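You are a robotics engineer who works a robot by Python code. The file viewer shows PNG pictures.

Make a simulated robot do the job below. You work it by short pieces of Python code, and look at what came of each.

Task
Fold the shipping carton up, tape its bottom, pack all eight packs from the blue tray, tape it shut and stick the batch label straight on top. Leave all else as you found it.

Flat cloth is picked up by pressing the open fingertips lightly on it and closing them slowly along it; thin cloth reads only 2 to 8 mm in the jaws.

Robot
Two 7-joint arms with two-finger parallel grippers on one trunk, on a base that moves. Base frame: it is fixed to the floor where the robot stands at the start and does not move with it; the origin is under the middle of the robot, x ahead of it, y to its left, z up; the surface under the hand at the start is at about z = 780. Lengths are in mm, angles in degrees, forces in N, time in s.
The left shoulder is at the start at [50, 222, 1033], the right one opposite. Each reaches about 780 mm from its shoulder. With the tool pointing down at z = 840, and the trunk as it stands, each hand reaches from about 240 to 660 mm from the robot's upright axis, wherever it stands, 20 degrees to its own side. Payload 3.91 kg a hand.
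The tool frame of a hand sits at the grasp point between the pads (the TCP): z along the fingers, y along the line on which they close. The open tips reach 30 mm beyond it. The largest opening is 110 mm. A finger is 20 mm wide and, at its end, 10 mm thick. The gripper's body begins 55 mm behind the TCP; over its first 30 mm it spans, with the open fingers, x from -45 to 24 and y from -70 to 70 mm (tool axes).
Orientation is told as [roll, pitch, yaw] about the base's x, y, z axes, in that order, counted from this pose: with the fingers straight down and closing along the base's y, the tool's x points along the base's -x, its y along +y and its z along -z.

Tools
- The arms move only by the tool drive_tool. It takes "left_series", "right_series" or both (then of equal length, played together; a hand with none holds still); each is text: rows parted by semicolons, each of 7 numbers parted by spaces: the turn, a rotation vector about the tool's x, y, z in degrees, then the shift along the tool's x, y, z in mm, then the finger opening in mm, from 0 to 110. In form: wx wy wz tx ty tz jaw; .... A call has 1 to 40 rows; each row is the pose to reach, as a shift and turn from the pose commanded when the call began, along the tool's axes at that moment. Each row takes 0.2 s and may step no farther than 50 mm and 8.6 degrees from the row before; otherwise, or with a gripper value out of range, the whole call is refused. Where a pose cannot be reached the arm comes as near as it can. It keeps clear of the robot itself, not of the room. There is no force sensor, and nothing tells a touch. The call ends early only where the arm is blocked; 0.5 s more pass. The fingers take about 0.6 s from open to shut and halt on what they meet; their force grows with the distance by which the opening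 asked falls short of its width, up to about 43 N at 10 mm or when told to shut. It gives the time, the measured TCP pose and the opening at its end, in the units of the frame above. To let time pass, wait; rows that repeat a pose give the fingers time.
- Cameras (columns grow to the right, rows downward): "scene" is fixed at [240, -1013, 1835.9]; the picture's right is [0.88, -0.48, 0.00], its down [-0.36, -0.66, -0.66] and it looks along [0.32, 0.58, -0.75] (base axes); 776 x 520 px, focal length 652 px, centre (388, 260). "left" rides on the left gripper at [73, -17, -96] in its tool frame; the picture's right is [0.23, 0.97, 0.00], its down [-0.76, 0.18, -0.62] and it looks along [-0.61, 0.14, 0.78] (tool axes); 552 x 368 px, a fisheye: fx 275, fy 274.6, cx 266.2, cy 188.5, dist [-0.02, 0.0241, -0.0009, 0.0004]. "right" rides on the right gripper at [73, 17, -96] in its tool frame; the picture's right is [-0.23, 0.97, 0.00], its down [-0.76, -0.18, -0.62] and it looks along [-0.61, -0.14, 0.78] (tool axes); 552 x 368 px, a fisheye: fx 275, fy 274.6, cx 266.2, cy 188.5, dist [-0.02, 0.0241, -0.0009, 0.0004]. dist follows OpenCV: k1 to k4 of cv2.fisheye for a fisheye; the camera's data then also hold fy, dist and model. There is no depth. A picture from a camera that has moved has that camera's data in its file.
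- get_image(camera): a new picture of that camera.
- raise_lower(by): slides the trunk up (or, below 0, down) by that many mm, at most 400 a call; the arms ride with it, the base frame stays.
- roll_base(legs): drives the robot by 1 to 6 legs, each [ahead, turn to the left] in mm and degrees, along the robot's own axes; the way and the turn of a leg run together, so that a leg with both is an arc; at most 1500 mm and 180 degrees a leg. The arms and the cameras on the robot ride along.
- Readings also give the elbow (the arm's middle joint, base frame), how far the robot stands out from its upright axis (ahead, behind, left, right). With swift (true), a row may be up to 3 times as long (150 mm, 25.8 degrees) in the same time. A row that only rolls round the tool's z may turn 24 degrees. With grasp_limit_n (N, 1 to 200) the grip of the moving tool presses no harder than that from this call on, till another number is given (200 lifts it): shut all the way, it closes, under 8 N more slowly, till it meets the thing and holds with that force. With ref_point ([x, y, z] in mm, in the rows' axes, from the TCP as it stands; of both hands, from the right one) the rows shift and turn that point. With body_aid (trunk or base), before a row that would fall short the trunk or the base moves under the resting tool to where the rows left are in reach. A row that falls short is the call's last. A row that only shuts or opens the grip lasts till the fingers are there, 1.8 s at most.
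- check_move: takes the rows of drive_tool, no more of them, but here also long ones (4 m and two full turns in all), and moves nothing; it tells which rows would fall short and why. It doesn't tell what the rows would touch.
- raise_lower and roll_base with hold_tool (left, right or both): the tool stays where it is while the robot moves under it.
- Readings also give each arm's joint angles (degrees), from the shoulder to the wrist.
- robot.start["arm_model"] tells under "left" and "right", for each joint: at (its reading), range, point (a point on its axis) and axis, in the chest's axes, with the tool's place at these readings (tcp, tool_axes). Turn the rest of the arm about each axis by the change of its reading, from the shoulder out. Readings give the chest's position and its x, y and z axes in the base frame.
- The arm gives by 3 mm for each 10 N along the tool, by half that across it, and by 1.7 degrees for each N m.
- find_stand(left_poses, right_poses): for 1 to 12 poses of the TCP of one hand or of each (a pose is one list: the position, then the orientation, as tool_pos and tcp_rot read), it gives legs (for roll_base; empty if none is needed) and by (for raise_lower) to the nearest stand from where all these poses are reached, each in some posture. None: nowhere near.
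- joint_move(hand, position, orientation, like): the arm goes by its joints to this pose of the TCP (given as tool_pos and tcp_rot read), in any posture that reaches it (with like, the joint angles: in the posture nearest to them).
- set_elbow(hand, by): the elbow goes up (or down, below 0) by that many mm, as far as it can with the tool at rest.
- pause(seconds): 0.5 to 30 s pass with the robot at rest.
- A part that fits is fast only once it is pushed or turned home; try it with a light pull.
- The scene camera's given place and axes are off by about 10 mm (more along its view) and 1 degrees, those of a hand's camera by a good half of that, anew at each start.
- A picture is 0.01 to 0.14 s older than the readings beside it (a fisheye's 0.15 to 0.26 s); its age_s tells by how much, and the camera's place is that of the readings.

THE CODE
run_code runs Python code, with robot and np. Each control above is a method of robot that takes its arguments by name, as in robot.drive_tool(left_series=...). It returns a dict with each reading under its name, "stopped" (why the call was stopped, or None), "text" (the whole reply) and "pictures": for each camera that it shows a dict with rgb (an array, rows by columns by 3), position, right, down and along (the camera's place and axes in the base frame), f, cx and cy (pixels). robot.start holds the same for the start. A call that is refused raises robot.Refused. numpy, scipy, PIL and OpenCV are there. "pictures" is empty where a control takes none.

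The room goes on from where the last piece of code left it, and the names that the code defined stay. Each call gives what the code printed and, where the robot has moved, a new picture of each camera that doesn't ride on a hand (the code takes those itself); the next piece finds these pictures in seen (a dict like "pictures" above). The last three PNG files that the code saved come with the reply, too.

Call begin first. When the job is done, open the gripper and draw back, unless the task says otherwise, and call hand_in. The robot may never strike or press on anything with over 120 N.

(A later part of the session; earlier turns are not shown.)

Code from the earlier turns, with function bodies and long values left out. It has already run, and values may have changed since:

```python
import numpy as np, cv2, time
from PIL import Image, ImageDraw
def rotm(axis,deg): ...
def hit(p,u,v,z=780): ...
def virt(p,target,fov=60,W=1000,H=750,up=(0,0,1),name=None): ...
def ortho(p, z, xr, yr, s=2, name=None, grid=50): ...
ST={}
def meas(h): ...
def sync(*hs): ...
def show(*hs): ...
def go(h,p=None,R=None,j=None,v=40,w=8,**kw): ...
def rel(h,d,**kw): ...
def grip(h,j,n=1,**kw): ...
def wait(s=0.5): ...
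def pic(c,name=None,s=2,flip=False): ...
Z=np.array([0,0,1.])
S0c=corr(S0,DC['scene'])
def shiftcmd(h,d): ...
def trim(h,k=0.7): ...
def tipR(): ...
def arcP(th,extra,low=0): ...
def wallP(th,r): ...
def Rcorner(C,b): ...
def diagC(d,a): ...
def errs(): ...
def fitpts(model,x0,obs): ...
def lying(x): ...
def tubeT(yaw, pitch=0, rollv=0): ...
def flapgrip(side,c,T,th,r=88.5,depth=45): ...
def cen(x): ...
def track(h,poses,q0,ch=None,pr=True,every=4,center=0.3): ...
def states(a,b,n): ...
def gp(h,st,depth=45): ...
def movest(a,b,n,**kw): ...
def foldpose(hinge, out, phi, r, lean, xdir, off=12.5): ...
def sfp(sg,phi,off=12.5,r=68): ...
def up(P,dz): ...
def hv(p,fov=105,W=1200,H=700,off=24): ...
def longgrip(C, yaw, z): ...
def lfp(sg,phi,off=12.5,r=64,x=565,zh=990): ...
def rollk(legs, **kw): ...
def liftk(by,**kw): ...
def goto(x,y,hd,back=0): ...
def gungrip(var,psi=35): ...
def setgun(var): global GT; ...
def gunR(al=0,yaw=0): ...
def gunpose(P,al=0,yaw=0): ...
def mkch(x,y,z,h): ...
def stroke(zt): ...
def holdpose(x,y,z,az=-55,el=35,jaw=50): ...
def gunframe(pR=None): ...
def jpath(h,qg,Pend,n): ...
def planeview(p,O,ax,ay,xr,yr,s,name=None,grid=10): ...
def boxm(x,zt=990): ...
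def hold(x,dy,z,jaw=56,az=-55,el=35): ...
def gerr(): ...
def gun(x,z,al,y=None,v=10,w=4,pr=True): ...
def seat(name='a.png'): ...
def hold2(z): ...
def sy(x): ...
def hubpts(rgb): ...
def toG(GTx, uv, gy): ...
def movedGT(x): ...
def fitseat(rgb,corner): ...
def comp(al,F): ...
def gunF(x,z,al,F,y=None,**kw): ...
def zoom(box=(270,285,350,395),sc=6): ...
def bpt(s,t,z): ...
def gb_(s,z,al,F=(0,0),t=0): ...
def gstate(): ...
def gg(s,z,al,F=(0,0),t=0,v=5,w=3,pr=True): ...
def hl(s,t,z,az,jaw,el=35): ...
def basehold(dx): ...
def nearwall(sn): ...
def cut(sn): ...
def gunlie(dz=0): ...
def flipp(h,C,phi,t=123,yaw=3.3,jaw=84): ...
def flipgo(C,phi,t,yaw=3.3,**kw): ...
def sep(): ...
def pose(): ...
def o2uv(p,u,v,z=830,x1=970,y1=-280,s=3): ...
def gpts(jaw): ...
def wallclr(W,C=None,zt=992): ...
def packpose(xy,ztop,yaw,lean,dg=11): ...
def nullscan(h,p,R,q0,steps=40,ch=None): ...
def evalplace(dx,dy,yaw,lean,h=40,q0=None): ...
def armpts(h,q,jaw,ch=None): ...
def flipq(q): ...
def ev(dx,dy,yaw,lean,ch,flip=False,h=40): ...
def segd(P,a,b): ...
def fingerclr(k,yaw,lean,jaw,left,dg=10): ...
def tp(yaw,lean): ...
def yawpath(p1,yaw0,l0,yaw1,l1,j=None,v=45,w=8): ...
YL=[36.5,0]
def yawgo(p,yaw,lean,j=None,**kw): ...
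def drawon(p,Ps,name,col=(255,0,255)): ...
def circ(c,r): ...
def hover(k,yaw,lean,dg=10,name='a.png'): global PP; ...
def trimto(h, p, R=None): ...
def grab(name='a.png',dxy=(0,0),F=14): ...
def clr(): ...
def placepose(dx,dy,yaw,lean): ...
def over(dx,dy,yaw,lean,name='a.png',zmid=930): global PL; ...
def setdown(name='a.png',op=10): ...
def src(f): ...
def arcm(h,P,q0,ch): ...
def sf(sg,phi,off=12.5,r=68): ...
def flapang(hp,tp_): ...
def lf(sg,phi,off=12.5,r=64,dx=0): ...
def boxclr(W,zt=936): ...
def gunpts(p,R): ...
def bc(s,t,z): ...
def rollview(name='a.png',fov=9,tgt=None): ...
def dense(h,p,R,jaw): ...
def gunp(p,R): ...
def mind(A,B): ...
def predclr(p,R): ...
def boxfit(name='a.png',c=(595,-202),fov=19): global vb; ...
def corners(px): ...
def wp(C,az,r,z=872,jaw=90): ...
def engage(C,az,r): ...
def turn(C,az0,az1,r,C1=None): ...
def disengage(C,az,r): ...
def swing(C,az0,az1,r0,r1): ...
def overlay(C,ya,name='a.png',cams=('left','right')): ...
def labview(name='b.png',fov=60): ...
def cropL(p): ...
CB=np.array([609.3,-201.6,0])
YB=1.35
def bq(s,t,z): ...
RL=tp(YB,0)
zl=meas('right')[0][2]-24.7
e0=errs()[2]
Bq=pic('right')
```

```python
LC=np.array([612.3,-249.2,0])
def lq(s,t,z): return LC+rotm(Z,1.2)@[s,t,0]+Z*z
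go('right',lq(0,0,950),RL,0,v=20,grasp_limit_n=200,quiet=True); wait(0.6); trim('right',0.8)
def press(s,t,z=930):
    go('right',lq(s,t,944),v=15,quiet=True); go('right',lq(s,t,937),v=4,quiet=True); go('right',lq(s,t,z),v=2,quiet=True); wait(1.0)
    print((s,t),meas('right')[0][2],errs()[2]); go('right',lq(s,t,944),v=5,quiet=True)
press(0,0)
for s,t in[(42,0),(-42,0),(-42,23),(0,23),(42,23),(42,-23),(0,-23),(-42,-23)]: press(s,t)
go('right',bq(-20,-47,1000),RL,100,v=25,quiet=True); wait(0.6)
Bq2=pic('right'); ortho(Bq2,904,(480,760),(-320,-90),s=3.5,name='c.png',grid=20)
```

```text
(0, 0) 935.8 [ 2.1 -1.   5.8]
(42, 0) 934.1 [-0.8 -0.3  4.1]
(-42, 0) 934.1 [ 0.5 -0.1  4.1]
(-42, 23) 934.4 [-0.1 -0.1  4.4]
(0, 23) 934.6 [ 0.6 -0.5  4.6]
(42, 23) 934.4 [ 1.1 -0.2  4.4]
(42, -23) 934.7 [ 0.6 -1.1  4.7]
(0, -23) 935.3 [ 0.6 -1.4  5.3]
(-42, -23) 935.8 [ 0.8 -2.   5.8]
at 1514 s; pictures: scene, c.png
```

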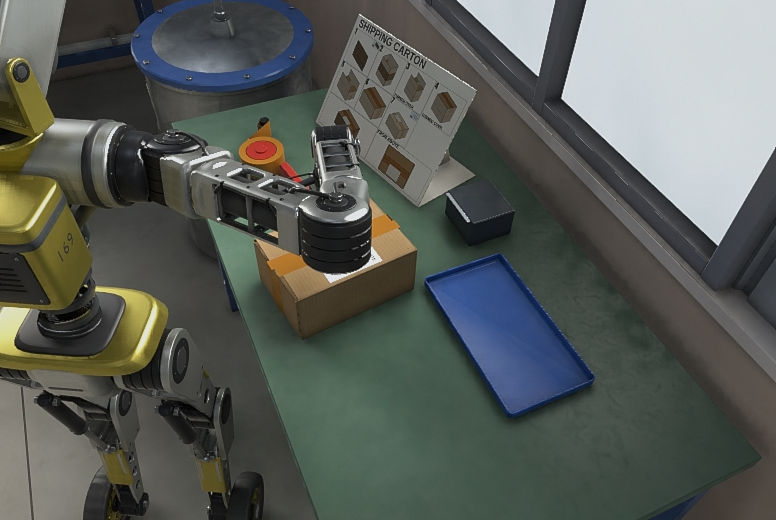

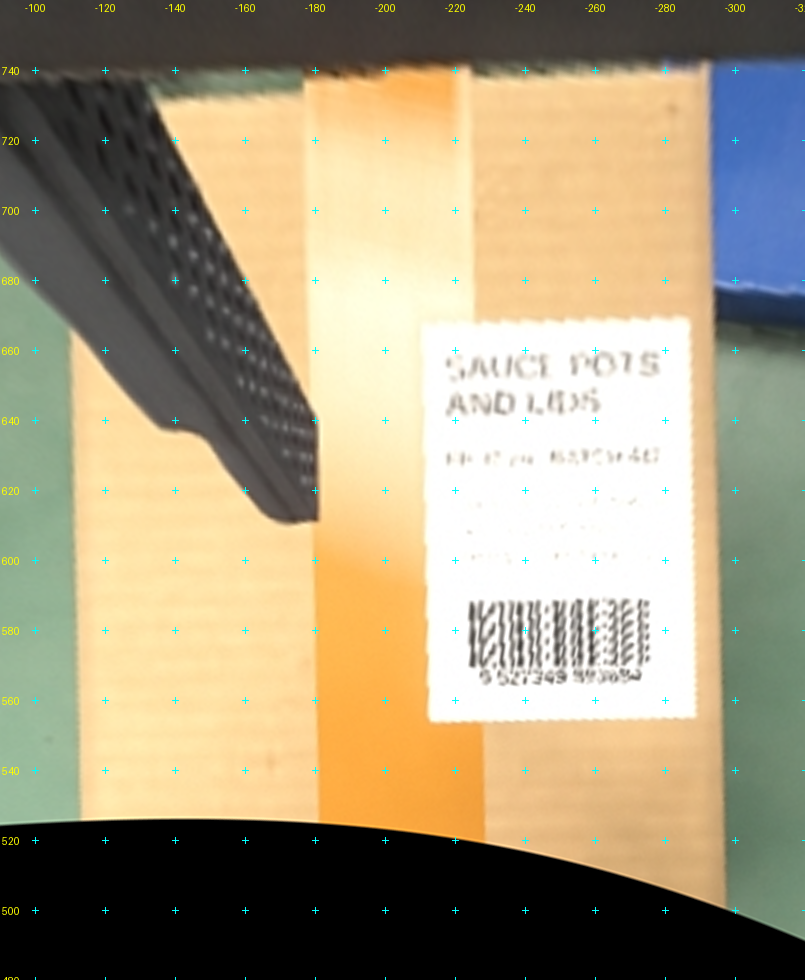

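```python
go('right',lq(0,0,946),RL,0,v=20,quiet=True); wait(0.6)
go('right',lq(0,0,937),v=4,quiet=True); go('right',lq(0,0,932),v=2,quiet=True); print(errs()[2])
go('right',lq(7,0,932),v=1.5,quiet=True); print(errs()[2],errs()[3]); go('right',lq(7,0,946),v=5,quiet=True)
go('right',bq(-20,-47,1000),RL,100,v=25,quiet=True); wait(0.6)
Bq3=pic('right'); A=[ortho(b,904,(520,750),(-320,-160),s=3.5,grid=20) for b in(Bq2,Bq3)]; Image.fromarray(np.hstack(A)).save('c.png')
YL[:]=[YB,0]; yawgo([720,-240,1050],90,0,100,quiet=True); yawgo([810,-215,975],180,0,100,quiet=True); wait(0.6)
F1=pic('right'); virt(F1,(740,-198,860),70,1100,800,name='a.png')
```

```text
[-0.9 -1.9  3.2]
[-1.3 -2.1  3.1] [ 0.1  0.3 -0.2]
at 1528 s; pictures: scene, c.png, a.png
```

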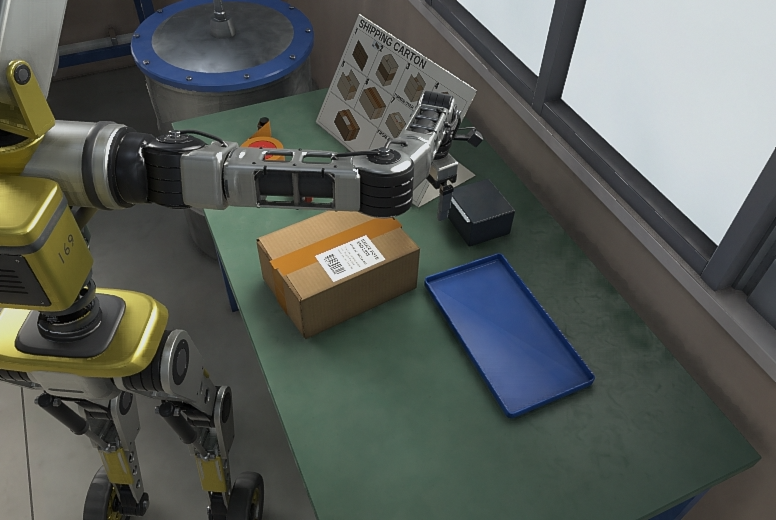

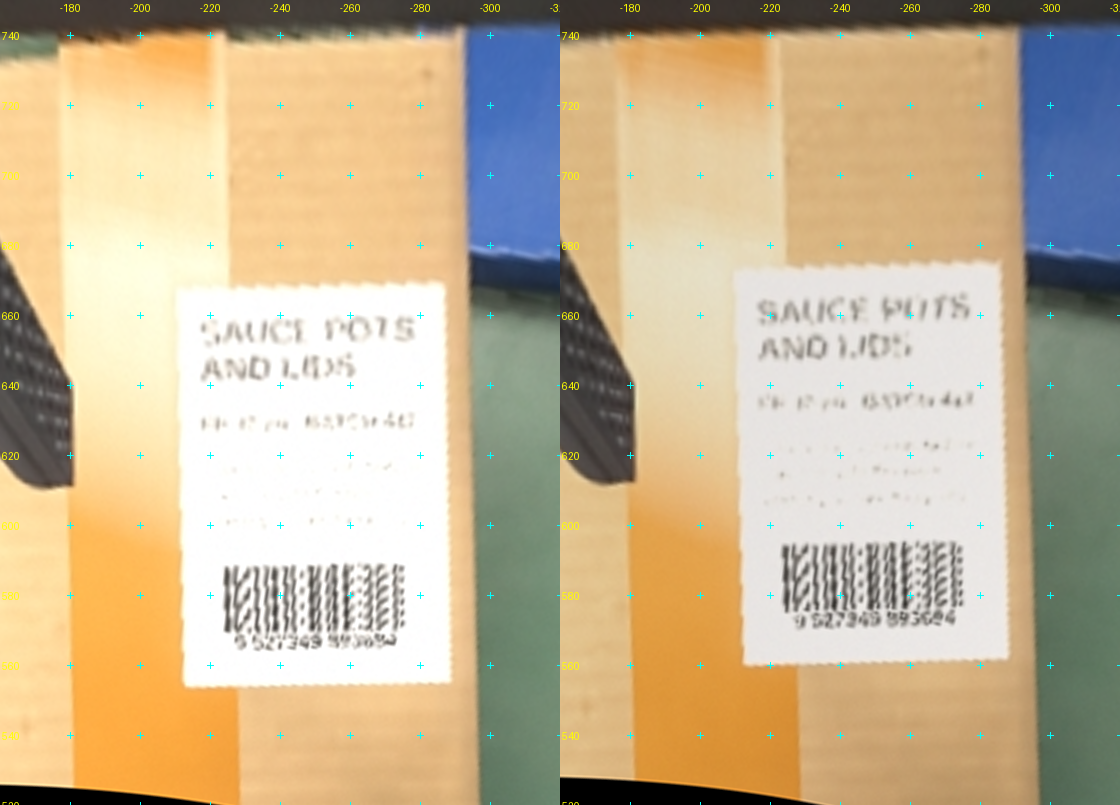

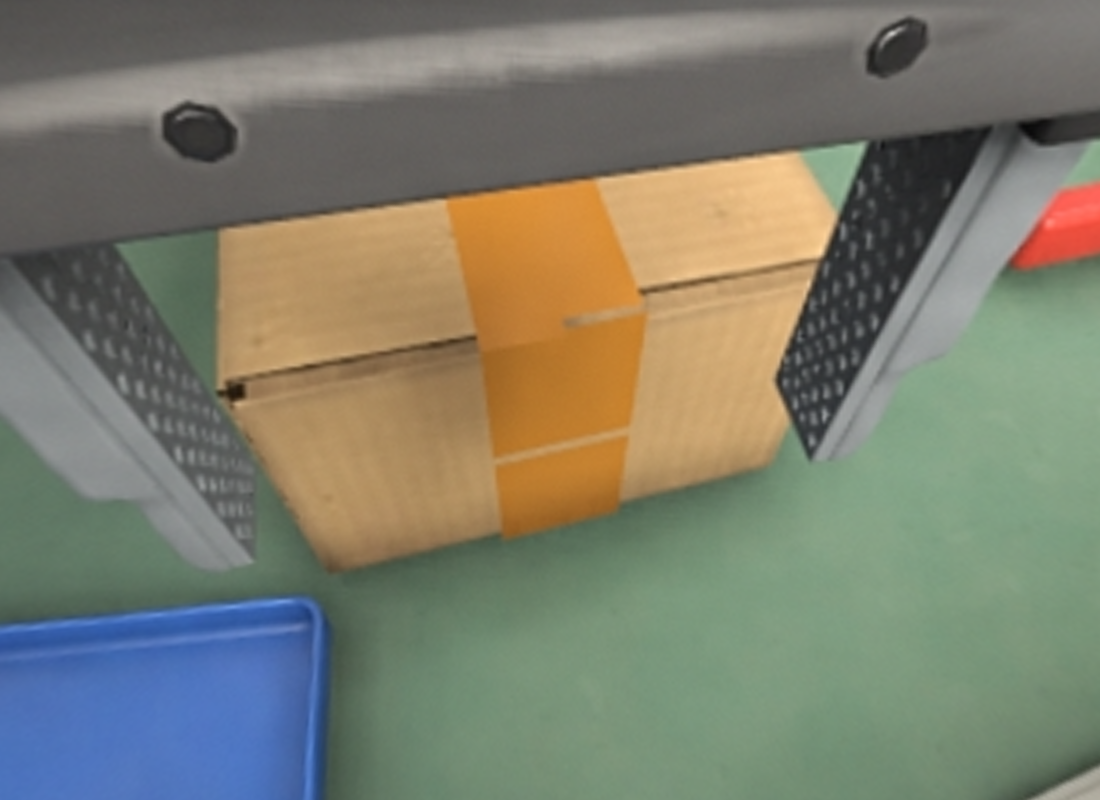

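```python
yawgo([740,-260,1080],110,0,110,quiet=True); yawgo([640,-300,1120],40,5,110,quiet=True)
grip('left',110,quiet=True)
rollk([[-230,0]]); wait(3)
Sf=pic('scene')
box=(150,0,640,440)
a=np.hstack([np.array(Image.fromarray(p['rgb']).crop(box).resize((735,660),Image.BICUBIC)) for p in(S0c,Sf)]); Image.fromarray(a).save('a.png')
virt(Sf,(610,-202,860),19,1200,950,name='b.png')
d=np.abs(cv2.GaussianBlur(Sf['rgb'],(3,3),0).astype(float)-cv2.GaussianBlur(S0c['rgb'],(3,3),0)).max(2); Image.fromarray(np.clip(d*4,0,255).astype(np.uint8)).resize((1164,780)).save('c.png')
show()
```

```text
None [10.0, -340.0, 56.1] [387.0, 293.0, 578.0, 570.0] []
L p [-115.4  167.4 1181.5] rpy [  0.1 -10.   53.7] w 109.8 err [ 1.6 -0.9 -1.9] [ 0.  -0.   0.1] q [  99   84  -69  115   99 -108   29] elb [-366   25 1237]
R p [ 515.1 -489.  1119.5] rpy [ 0.2 -5.3 40.2] w 110.0 err [ 1.7 -2.5  0.1] [ 0.1 -0.   0. ] q [ 79 134 -67 126 104 -92  10] elb [ 304 -707 1265]
at 1538 s; pictures: scene, a.png, b.png, c.png
```

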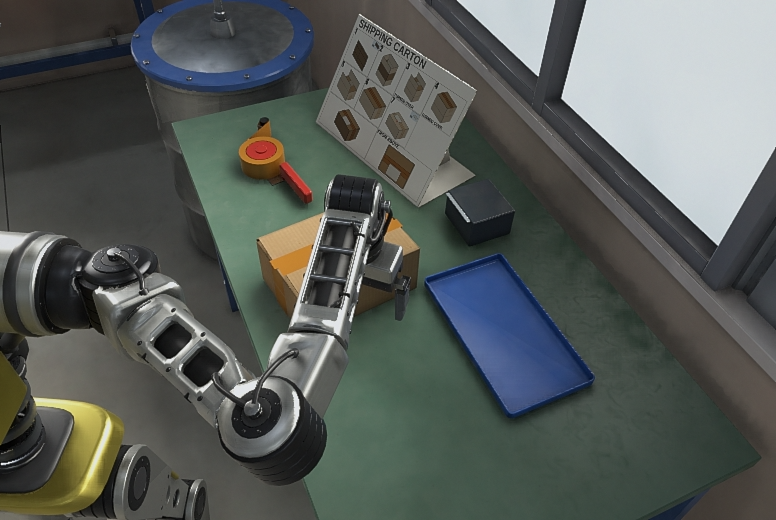

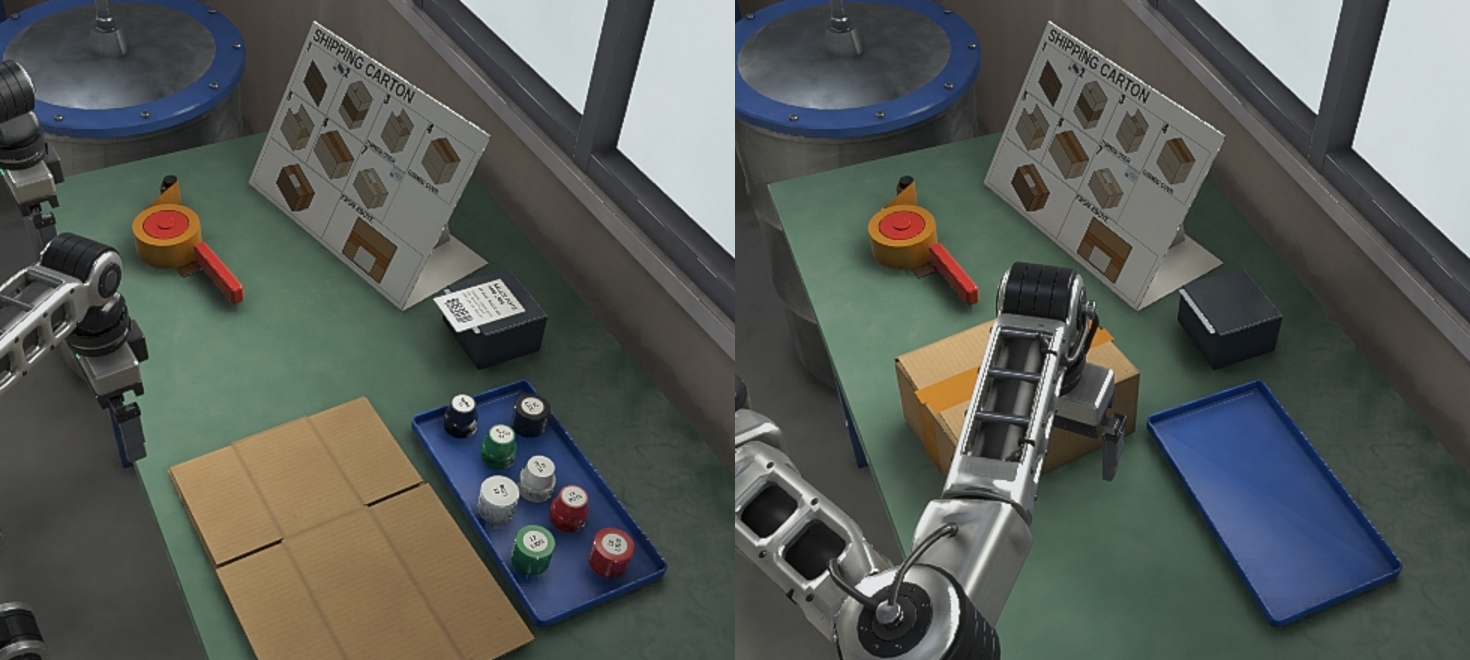

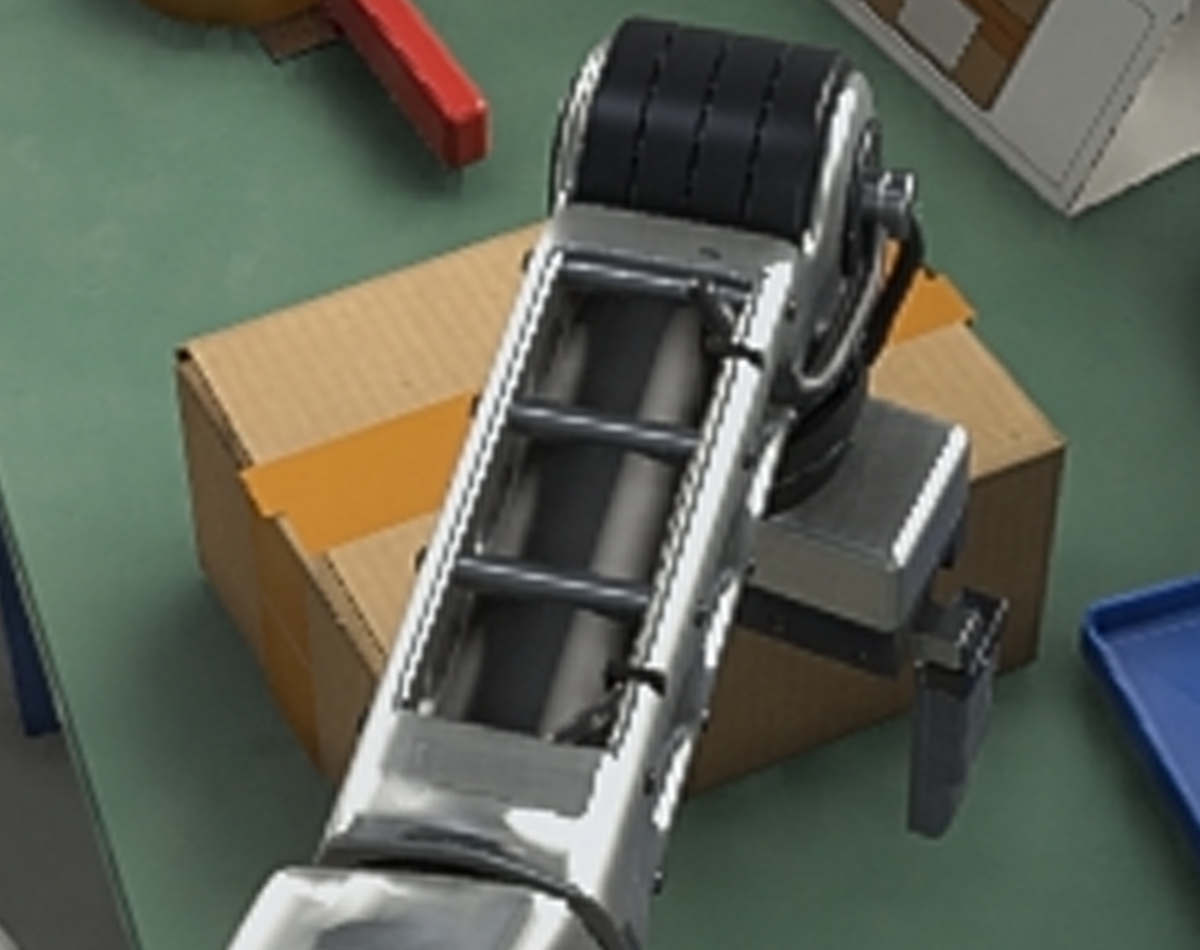

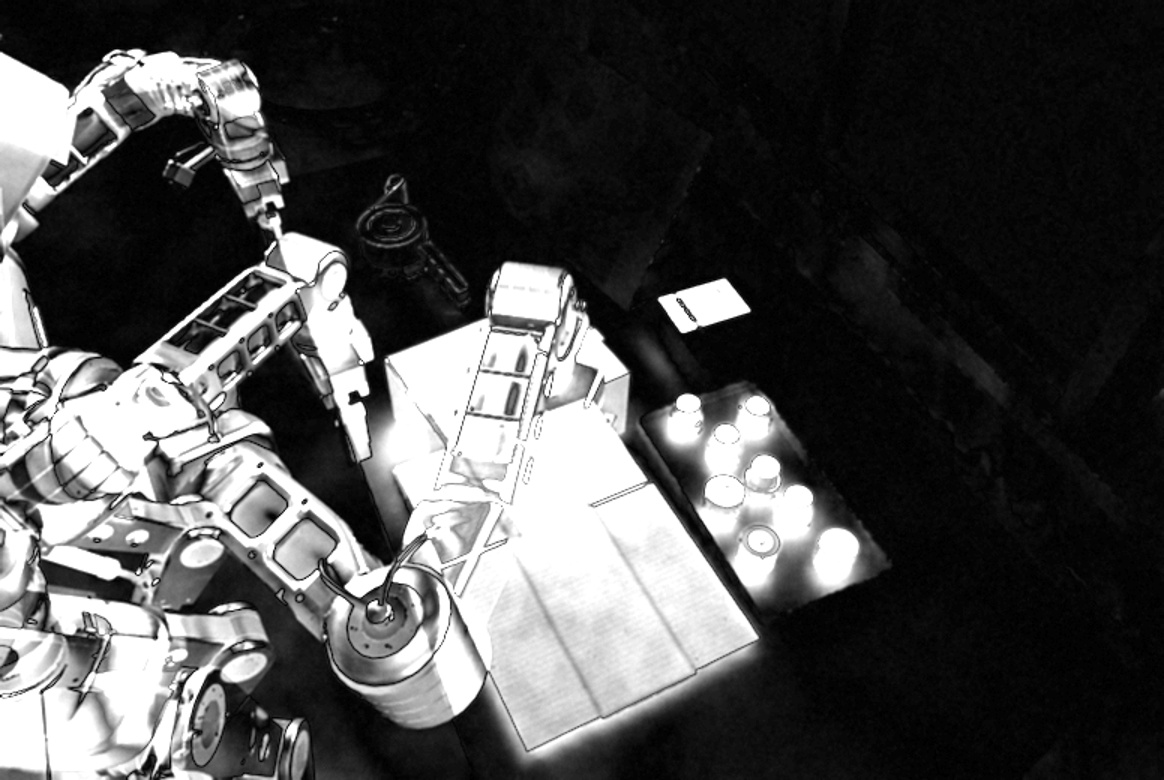

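```python
rollk([[0,-50]]); wait(10)
vb=virt(pic('scene'),(612,-202,860),19,1200,950,name='b.png'); show()
```

```text
None [10.5, -340.1, 6.9] [388.0, 293.0, 578.0, 570.0] []
L p [ 316.4   86.5 1182.7] rpy [  0.2 -10.    4.1] w 109.8 err [ 0.6 -2.  -1.9] [-0.  -0.   0.1] q [  99   84  -69  115   99 -108   29] elb [  49  184 1238]
R p [ 225.4 -819.1 1119.5] rpy [ 0.1 -5.2 -9.3] w 110.0 err [-0.9 -3.   0. ] [ 0.1 -0.1 -0.1] q [ 79 135 -67 126 104 -92  10] elb [ -79 -802 1267]
at 1551 s; pictures: scene, b.png
```

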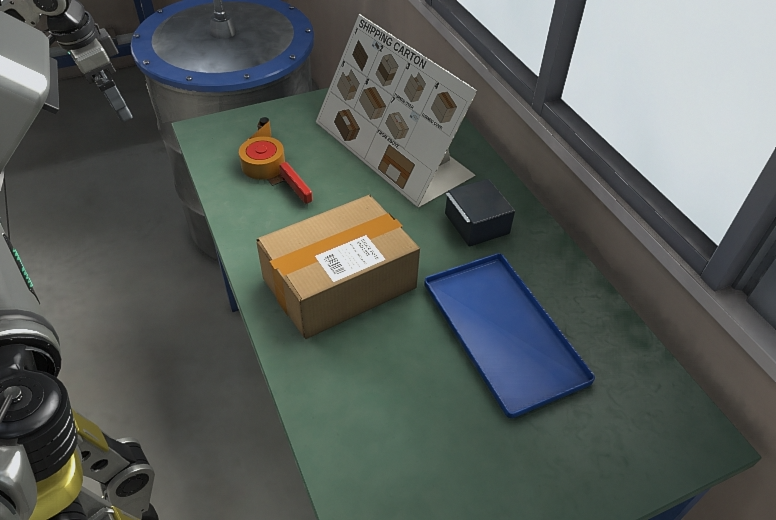

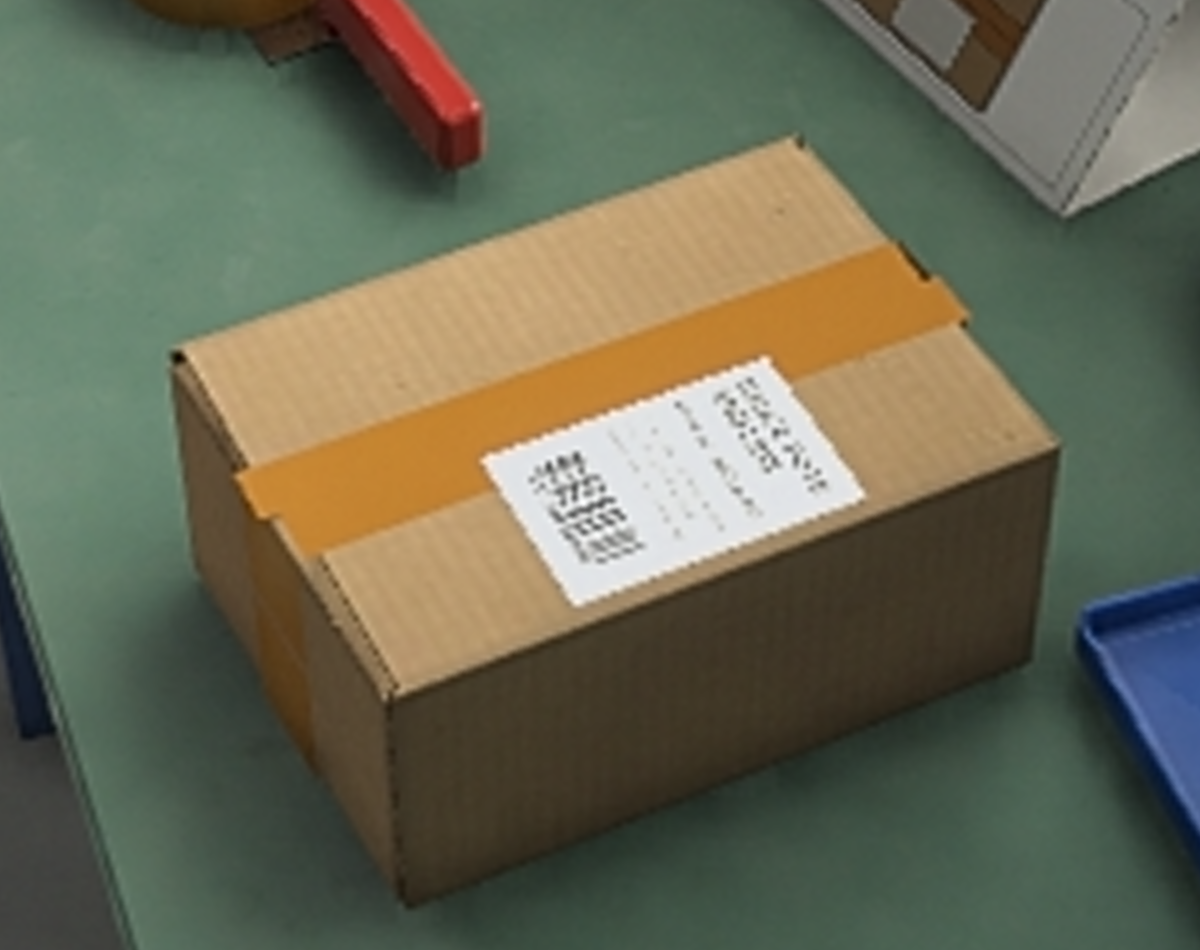

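Request:
hand_in()

```text
Handed in.
```

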